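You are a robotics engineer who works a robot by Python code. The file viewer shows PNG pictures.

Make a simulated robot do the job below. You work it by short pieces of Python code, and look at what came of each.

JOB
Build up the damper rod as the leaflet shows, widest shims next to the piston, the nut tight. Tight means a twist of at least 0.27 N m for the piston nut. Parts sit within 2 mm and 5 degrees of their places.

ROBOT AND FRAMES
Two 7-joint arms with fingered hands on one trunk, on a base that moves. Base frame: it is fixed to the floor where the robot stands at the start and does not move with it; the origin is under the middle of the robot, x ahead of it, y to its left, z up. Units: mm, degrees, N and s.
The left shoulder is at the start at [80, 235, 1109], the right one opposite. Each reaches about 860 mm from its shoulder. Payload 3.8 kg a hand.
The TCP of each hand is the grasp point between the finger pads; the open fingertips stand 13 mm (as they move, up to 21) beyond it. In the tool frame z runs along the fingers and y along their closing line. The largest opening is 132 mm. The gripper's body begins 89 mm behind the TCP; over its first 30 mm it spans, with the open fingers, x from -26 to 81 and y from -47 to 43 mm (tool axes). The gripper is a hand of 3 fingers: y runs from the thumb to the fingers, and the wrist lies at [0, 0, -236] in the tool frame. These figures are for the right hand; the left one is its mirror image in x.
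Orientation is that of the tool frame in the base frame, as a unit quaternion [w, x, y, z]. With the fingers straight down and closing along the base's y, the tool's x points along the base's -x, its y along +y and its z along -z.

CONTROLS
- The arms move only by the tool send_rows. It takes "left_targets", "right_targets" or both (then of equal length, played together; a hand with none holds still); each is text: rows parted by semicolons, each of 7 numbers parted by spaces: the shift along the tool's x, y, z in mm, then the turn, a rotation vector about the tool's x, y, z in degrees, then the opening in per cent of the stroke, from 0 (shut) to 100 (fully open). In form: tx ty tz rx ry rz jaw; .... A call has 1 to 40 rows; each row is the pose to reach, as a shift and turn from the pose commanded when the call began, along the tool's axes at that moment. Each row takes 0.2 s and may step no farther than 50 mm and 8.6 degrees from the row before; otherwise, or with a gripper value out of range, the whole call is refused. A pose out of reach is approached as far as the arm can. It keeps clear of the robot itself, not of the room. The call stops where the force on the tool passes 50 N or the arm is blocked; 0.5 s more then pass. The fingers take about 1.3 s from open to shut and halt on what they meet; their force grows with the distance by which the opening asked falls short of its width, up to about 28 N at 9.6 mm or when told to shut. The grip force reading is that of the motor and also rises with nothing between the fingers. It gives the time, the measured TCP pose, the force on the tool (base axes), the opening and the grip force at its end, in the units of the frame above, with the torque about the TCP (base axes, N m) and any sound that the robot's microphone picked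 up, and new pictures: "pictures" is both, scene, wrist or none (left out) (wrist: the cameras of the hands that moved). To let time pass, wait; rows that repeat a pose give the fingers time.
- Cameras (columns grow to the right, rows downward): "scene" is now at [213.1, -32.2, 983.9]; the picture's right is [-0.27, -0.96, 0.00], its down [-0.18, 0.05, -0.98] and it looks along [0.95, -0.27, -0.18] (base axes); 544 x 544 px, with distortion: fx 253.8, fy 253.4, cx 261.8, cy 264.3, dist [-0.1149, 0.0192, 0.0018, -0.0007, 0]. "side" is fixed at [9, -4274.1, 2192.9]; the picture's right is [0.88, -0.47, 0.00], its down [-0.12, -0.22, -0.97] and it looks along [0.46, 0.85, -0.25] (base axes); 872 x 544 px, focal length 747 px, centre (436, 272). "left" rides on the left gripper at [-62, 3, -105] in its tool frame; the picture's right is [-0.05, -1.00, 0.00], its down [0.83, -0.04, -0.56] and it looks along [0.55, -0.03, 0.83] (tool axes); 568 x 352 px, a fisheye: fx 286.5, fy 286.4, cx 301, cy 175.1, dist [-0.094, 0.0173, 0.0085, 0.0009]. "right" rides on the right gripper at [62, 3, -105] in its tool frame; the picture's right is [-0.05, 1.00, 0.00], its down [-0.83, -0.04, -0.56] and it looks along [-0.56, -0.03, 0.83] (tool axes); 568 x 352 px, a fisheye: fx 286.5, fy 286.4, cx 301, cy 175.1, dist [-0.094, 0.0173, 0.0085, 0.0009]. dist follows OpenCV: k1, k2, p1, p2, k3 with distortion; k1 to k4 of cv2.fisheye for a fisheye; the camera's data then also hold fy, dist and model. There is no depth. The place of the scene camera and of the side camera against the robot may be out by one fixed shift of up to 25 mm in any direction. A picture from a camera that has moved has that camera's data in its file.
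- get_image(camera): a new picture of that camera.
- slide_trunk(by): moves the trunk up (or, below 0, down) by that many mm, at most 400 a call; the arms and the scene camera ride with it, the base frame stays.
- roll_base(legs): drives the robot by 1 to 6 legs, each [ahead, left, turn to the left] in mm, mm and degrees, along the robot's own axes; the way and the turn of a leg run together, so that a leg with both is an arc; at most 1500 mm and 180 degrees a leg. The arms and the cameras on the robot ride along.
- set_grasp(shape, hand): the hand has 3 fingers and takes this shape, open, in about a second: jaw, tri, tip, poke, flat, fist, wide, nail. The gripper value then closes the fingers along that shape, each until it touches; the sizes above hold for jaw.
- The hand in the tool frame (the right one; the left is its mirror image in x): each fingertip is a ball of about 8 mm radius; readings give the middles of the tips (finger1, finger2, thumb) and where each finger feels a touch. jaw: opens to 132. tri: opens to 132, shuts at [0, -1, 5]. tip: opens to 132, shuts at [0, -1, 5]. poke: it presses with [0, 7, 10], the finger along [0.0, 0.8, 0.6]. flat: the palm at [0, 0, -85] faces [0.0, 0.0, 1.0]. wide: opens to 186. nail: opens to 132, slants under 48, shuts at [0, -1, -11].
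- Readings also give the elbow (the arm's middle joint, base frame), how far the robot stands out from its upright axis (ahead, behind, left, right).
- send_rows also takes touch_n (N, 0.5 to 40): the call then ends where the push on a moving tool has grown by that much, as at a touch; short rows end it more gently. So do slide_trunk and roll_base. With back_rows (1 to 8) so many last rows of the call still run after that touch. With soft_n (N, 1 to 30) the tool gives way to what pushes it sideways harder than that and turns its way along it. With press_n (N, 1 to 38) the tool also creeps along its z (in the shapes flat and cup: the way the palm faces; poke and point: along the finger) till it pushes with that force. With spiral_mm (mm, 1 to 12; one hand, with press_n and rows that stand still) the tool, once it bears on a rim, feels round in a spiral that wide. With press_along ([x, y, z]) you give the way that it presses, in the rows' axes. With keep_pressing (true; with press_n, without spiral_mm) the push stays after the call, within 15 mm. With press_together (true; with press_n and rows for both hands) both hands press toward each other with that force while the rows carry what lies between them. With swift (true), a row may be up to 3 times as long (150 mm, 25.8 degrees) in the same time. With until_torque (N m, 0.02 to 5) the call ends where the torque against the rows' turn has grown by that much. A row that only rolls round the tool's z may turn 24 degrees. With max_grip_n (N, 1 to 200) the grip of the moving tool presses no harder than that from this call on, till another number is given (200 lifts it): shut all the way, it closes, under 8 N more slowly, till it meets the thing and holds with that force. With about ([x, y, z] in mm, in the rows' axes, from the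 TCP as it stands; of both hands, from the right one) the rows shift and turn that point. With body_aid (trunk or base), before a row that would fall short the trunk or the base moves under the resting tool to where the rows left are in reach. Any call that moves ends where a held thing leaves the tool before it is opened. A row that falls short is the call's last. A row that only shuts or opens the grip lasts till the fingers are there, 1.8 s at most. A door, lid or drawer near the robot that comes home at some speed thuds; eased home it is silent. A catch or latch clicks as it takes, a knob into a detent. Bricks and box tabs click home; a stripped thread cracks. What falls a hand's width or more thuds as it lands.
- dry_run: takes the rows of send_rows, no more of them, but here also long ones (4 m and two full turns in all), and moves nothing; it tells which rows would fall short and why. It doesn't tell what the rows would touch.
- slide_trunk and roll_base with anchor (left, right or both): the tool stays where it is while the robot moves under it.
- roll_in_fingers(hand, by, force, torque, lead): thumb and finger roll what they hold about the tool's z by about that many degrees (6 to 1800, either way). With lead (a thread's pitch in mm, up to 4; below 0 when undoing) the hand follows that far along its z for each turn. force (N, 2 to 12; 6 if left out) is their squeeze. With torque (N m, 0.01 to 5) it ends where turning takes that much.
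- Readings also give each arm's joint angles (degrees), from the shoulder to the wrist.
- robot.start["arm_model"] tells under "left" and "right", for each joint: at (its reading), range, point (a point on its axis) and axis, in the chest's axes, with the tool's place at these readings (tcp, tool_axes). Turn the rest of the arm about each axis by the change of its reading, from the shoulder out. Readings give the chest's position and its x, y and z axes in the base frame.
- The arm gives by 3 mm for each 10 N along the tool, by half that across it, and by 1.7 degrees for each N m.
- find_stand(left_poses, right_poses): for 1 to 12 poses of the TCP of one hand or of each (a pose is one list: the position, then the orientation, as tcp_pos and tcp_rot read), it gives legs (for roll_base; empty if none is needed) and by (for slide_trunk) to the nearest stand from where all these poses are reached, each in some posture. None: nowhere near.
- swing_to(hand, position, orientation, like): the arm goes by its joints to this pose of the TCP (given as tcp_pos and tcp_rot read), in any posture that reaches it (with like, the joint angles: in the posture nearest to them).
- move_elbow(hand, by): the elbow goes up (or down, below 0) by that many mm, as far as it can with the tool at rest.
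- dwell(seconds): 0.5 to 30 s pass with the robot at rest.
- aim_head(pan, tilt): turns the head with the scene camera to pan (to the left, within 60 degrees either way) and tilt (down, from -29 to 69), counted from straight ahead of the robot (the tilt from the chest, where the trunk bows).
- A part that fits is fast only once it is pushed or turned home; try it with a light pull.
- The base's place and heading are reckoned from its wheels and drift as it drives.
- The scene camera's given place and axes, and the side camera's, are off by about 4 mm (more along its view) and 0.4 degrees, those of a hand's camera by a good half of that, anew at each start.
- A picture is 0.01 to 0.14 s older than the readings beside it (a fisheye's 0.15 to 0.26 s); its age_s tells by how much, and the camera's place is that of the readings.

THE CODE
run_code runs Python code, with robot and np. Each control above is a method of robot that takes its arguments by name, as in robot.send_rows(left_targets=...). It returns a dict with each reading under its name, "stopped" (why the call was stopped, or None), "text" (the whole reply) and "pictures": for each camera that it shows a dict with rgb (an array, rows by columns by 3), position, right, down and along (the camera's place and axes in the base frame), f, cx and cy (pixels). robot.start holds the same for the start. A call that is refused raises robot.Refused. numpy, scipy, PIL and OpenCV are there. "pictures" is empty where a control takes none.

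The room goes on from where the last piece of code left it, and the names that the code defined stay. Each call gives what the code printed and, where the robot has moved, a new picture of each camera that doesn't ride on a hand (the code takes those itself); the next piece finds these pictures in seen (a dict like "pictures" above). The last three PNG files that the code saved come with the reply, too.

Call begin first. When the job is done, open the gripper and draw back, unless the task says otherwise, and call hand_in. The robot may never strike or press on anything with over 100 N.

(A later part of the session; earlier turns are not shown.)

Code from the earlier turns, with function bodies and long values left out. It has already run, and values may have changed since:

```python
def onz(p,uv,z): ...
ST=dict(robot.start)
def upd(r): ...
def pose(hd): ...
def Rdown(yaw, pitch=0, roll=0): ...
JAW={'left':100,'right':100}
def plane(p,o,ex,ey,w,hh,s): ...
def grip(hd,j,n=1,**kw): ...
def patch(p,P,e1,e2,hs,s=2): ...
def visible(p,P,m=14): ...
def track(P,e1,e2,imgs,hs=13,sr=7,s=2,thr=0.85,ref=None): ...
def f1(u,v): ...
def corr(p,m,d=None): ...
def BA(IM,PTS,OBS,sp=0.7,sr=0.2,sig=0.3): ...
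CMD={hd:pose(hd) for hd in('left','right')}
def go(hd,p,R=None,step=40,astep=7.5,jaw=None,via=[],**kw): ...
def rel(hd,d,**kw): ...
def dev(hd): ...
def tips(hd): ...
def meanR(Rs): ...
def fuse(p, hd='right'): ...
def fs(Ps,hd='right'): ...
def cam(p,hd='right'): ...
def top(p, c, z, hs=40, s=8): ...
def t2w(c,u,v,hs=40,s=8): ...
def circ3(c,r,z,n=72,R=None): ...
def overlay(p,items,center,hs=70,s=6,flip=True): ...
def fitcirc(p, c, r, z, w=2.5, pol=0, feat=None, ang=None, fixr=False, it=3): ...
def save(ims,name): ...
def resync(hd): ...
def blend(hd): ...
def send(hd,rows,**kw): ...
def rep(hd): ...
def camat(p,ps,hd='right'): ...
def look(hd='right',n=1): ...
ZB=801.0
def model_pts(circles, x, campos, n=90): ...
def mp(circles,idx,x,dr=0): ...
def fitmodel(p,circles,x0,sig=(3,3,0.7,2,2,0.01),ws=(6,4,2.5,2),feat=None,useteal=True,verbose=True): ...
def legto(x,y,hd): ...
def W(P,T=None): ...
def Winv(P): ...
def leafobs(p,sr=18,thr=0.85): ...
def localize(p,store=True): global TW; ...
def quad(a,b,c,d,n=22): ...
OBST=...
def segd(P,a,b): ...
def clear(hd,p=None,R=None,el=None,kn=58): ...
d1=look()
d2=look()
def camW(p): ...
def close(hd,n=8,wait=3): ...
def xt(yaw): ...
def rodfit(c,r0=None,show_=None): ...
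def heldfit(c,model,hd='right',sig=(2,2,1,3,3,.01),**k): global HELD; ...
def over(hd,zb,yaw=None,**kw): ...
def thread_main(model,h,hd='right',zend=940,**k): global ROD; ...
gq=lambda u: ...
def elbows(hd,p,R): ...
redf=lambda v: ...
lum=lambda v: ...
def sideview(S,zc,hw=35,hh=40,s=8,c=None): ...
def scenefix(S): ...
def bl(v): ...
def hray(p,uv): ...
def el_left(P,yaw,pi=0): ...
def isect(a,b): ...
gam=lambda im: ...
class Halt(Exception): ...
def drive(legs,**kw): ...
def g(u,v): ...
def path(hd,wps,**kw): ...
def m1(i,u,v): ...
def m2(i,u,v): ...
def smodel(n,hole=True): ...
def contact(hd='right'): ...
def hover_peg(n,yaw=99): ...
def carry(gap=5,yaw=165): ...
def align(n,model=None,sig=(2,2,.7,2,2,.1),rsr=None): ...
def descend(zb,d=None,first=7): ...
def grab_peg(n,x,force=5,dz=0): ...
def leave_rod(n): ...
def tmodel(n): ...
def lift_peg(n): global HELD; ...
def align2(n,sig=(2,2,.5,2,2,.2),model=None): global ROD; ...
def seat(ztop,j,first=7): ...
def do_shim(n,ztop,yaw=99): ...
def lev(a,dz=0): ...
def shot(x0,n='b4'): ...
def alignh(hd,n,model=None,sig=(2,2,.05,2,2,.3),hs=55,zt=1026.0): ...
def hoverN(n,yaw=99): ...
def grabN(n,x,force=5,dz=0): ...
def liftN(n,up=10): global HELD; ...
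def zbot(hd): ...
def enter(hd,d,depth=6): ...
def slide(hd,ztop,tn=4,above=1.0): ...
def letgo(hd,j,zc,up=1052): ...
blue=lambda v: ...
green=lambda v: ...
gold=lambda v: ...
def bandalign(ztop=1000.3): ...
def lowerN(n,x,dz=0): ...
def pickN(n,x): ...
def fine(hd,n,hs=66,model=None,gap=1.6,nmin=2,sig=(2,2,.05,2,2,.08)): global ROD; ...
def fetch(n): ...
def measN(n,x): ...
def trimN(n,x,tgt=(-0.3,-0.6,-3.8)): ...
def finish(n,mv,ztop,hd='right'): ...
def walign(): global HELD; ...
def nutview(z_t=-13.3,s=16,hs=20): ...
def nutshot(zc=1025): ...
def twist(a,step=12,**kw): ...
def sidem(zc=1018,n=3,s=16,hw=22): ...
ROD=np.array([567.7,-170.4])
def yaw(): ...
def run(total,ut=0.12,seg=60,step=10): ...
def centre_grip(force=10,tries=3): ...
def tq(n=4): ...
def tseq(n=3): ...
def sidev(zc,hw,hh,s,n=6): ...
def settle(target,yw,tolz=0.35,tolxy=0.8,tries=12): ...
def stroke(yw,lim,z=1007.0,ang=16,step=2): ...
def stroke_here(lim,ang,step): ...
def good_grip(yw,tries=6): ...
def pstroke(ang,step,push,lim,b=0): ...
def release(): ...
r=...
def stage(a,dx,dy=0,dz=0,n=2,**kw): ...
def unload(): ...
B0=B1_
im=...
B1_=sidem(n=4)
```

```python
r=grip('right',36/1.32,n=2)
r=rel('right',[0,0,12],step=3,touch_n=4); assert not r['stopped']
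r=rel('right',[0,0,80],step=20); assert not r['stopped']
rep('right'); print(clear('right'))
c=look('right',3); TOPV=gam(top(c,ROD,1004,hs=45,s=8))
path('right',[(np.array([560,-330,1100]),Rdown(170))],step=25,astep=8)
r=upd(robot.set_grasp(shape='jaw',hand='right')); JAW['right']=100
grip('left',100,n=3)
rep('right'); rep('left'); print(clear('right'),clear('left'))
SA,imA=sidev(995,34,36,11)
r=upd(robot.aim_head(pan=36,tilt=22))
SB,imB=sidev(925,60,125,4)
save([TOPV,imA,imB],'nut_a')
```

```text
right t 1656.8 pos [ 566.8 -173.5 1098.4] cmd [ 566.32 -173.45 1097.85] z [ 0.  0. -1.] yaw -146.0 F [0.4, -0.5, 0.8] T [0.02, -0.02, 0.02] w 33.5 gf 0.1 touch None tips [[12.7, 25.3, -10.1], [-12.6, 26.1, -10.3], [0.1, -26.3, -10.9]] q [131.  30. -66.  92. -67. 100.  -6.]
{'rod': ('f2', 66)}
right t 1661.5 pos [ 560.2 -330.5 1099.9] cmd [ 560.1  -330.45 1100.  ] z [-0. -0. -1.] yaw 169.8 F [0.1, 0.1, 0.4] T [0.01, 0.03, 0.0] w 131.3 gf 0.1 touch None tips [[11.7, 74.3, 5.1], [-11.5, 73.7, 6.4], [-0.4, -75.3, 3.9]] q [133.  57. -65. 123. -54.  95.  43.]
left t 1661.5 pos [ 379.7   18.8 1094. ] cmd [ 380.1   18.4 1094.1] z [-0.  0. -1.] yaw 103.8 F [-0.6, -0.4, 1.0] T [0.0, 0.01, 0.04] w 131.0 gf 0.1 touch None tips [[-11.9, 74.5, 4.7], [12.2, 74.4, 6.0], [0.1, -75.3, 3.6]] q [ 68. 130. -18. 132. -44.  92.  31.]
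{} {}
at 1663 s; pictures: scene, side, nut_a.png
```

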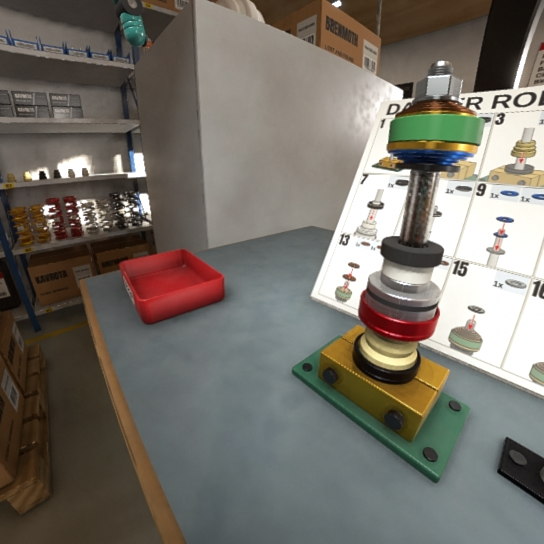

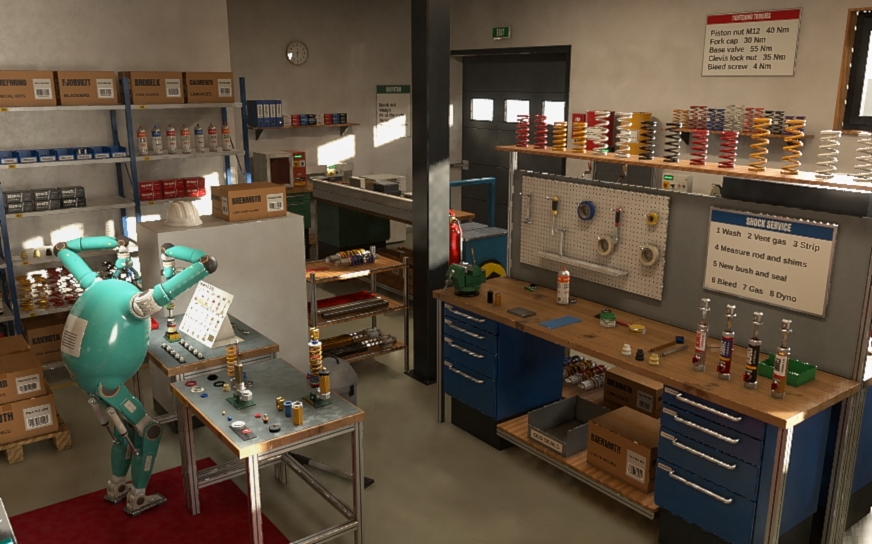

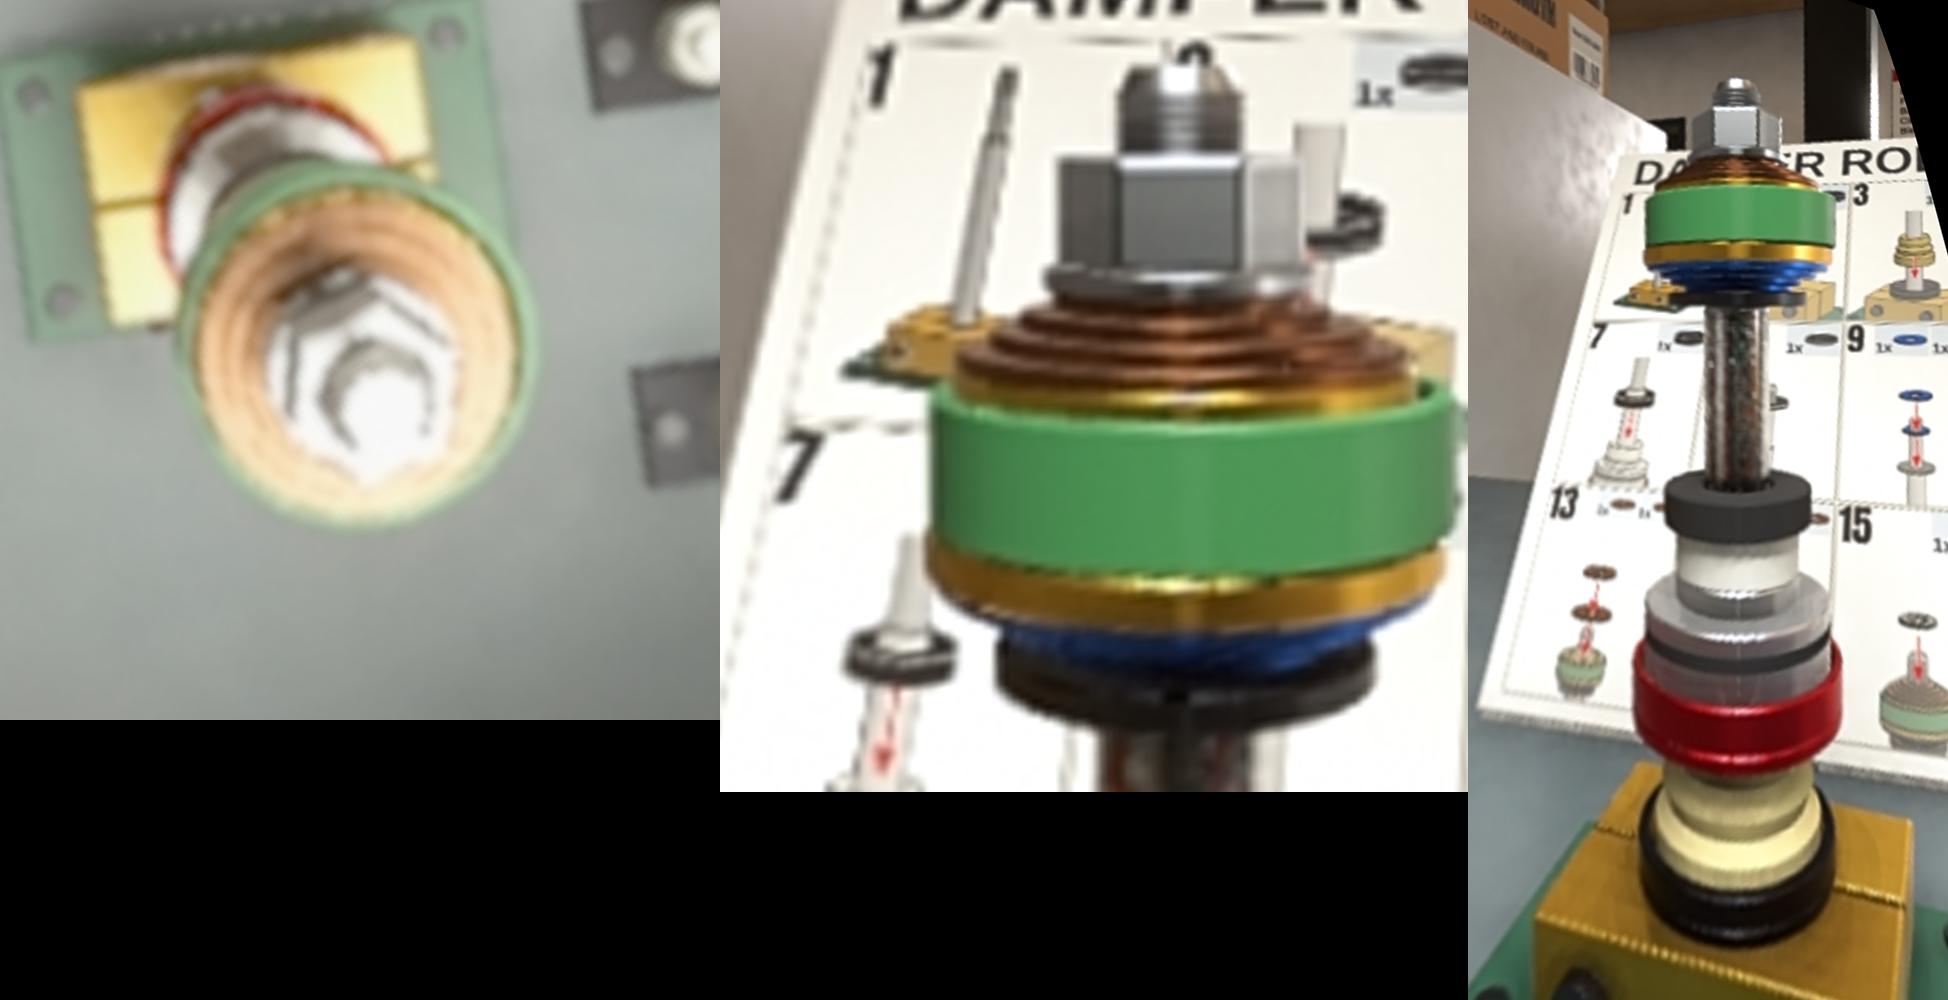

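Request:
hand_in()

```text
Handed in.
```

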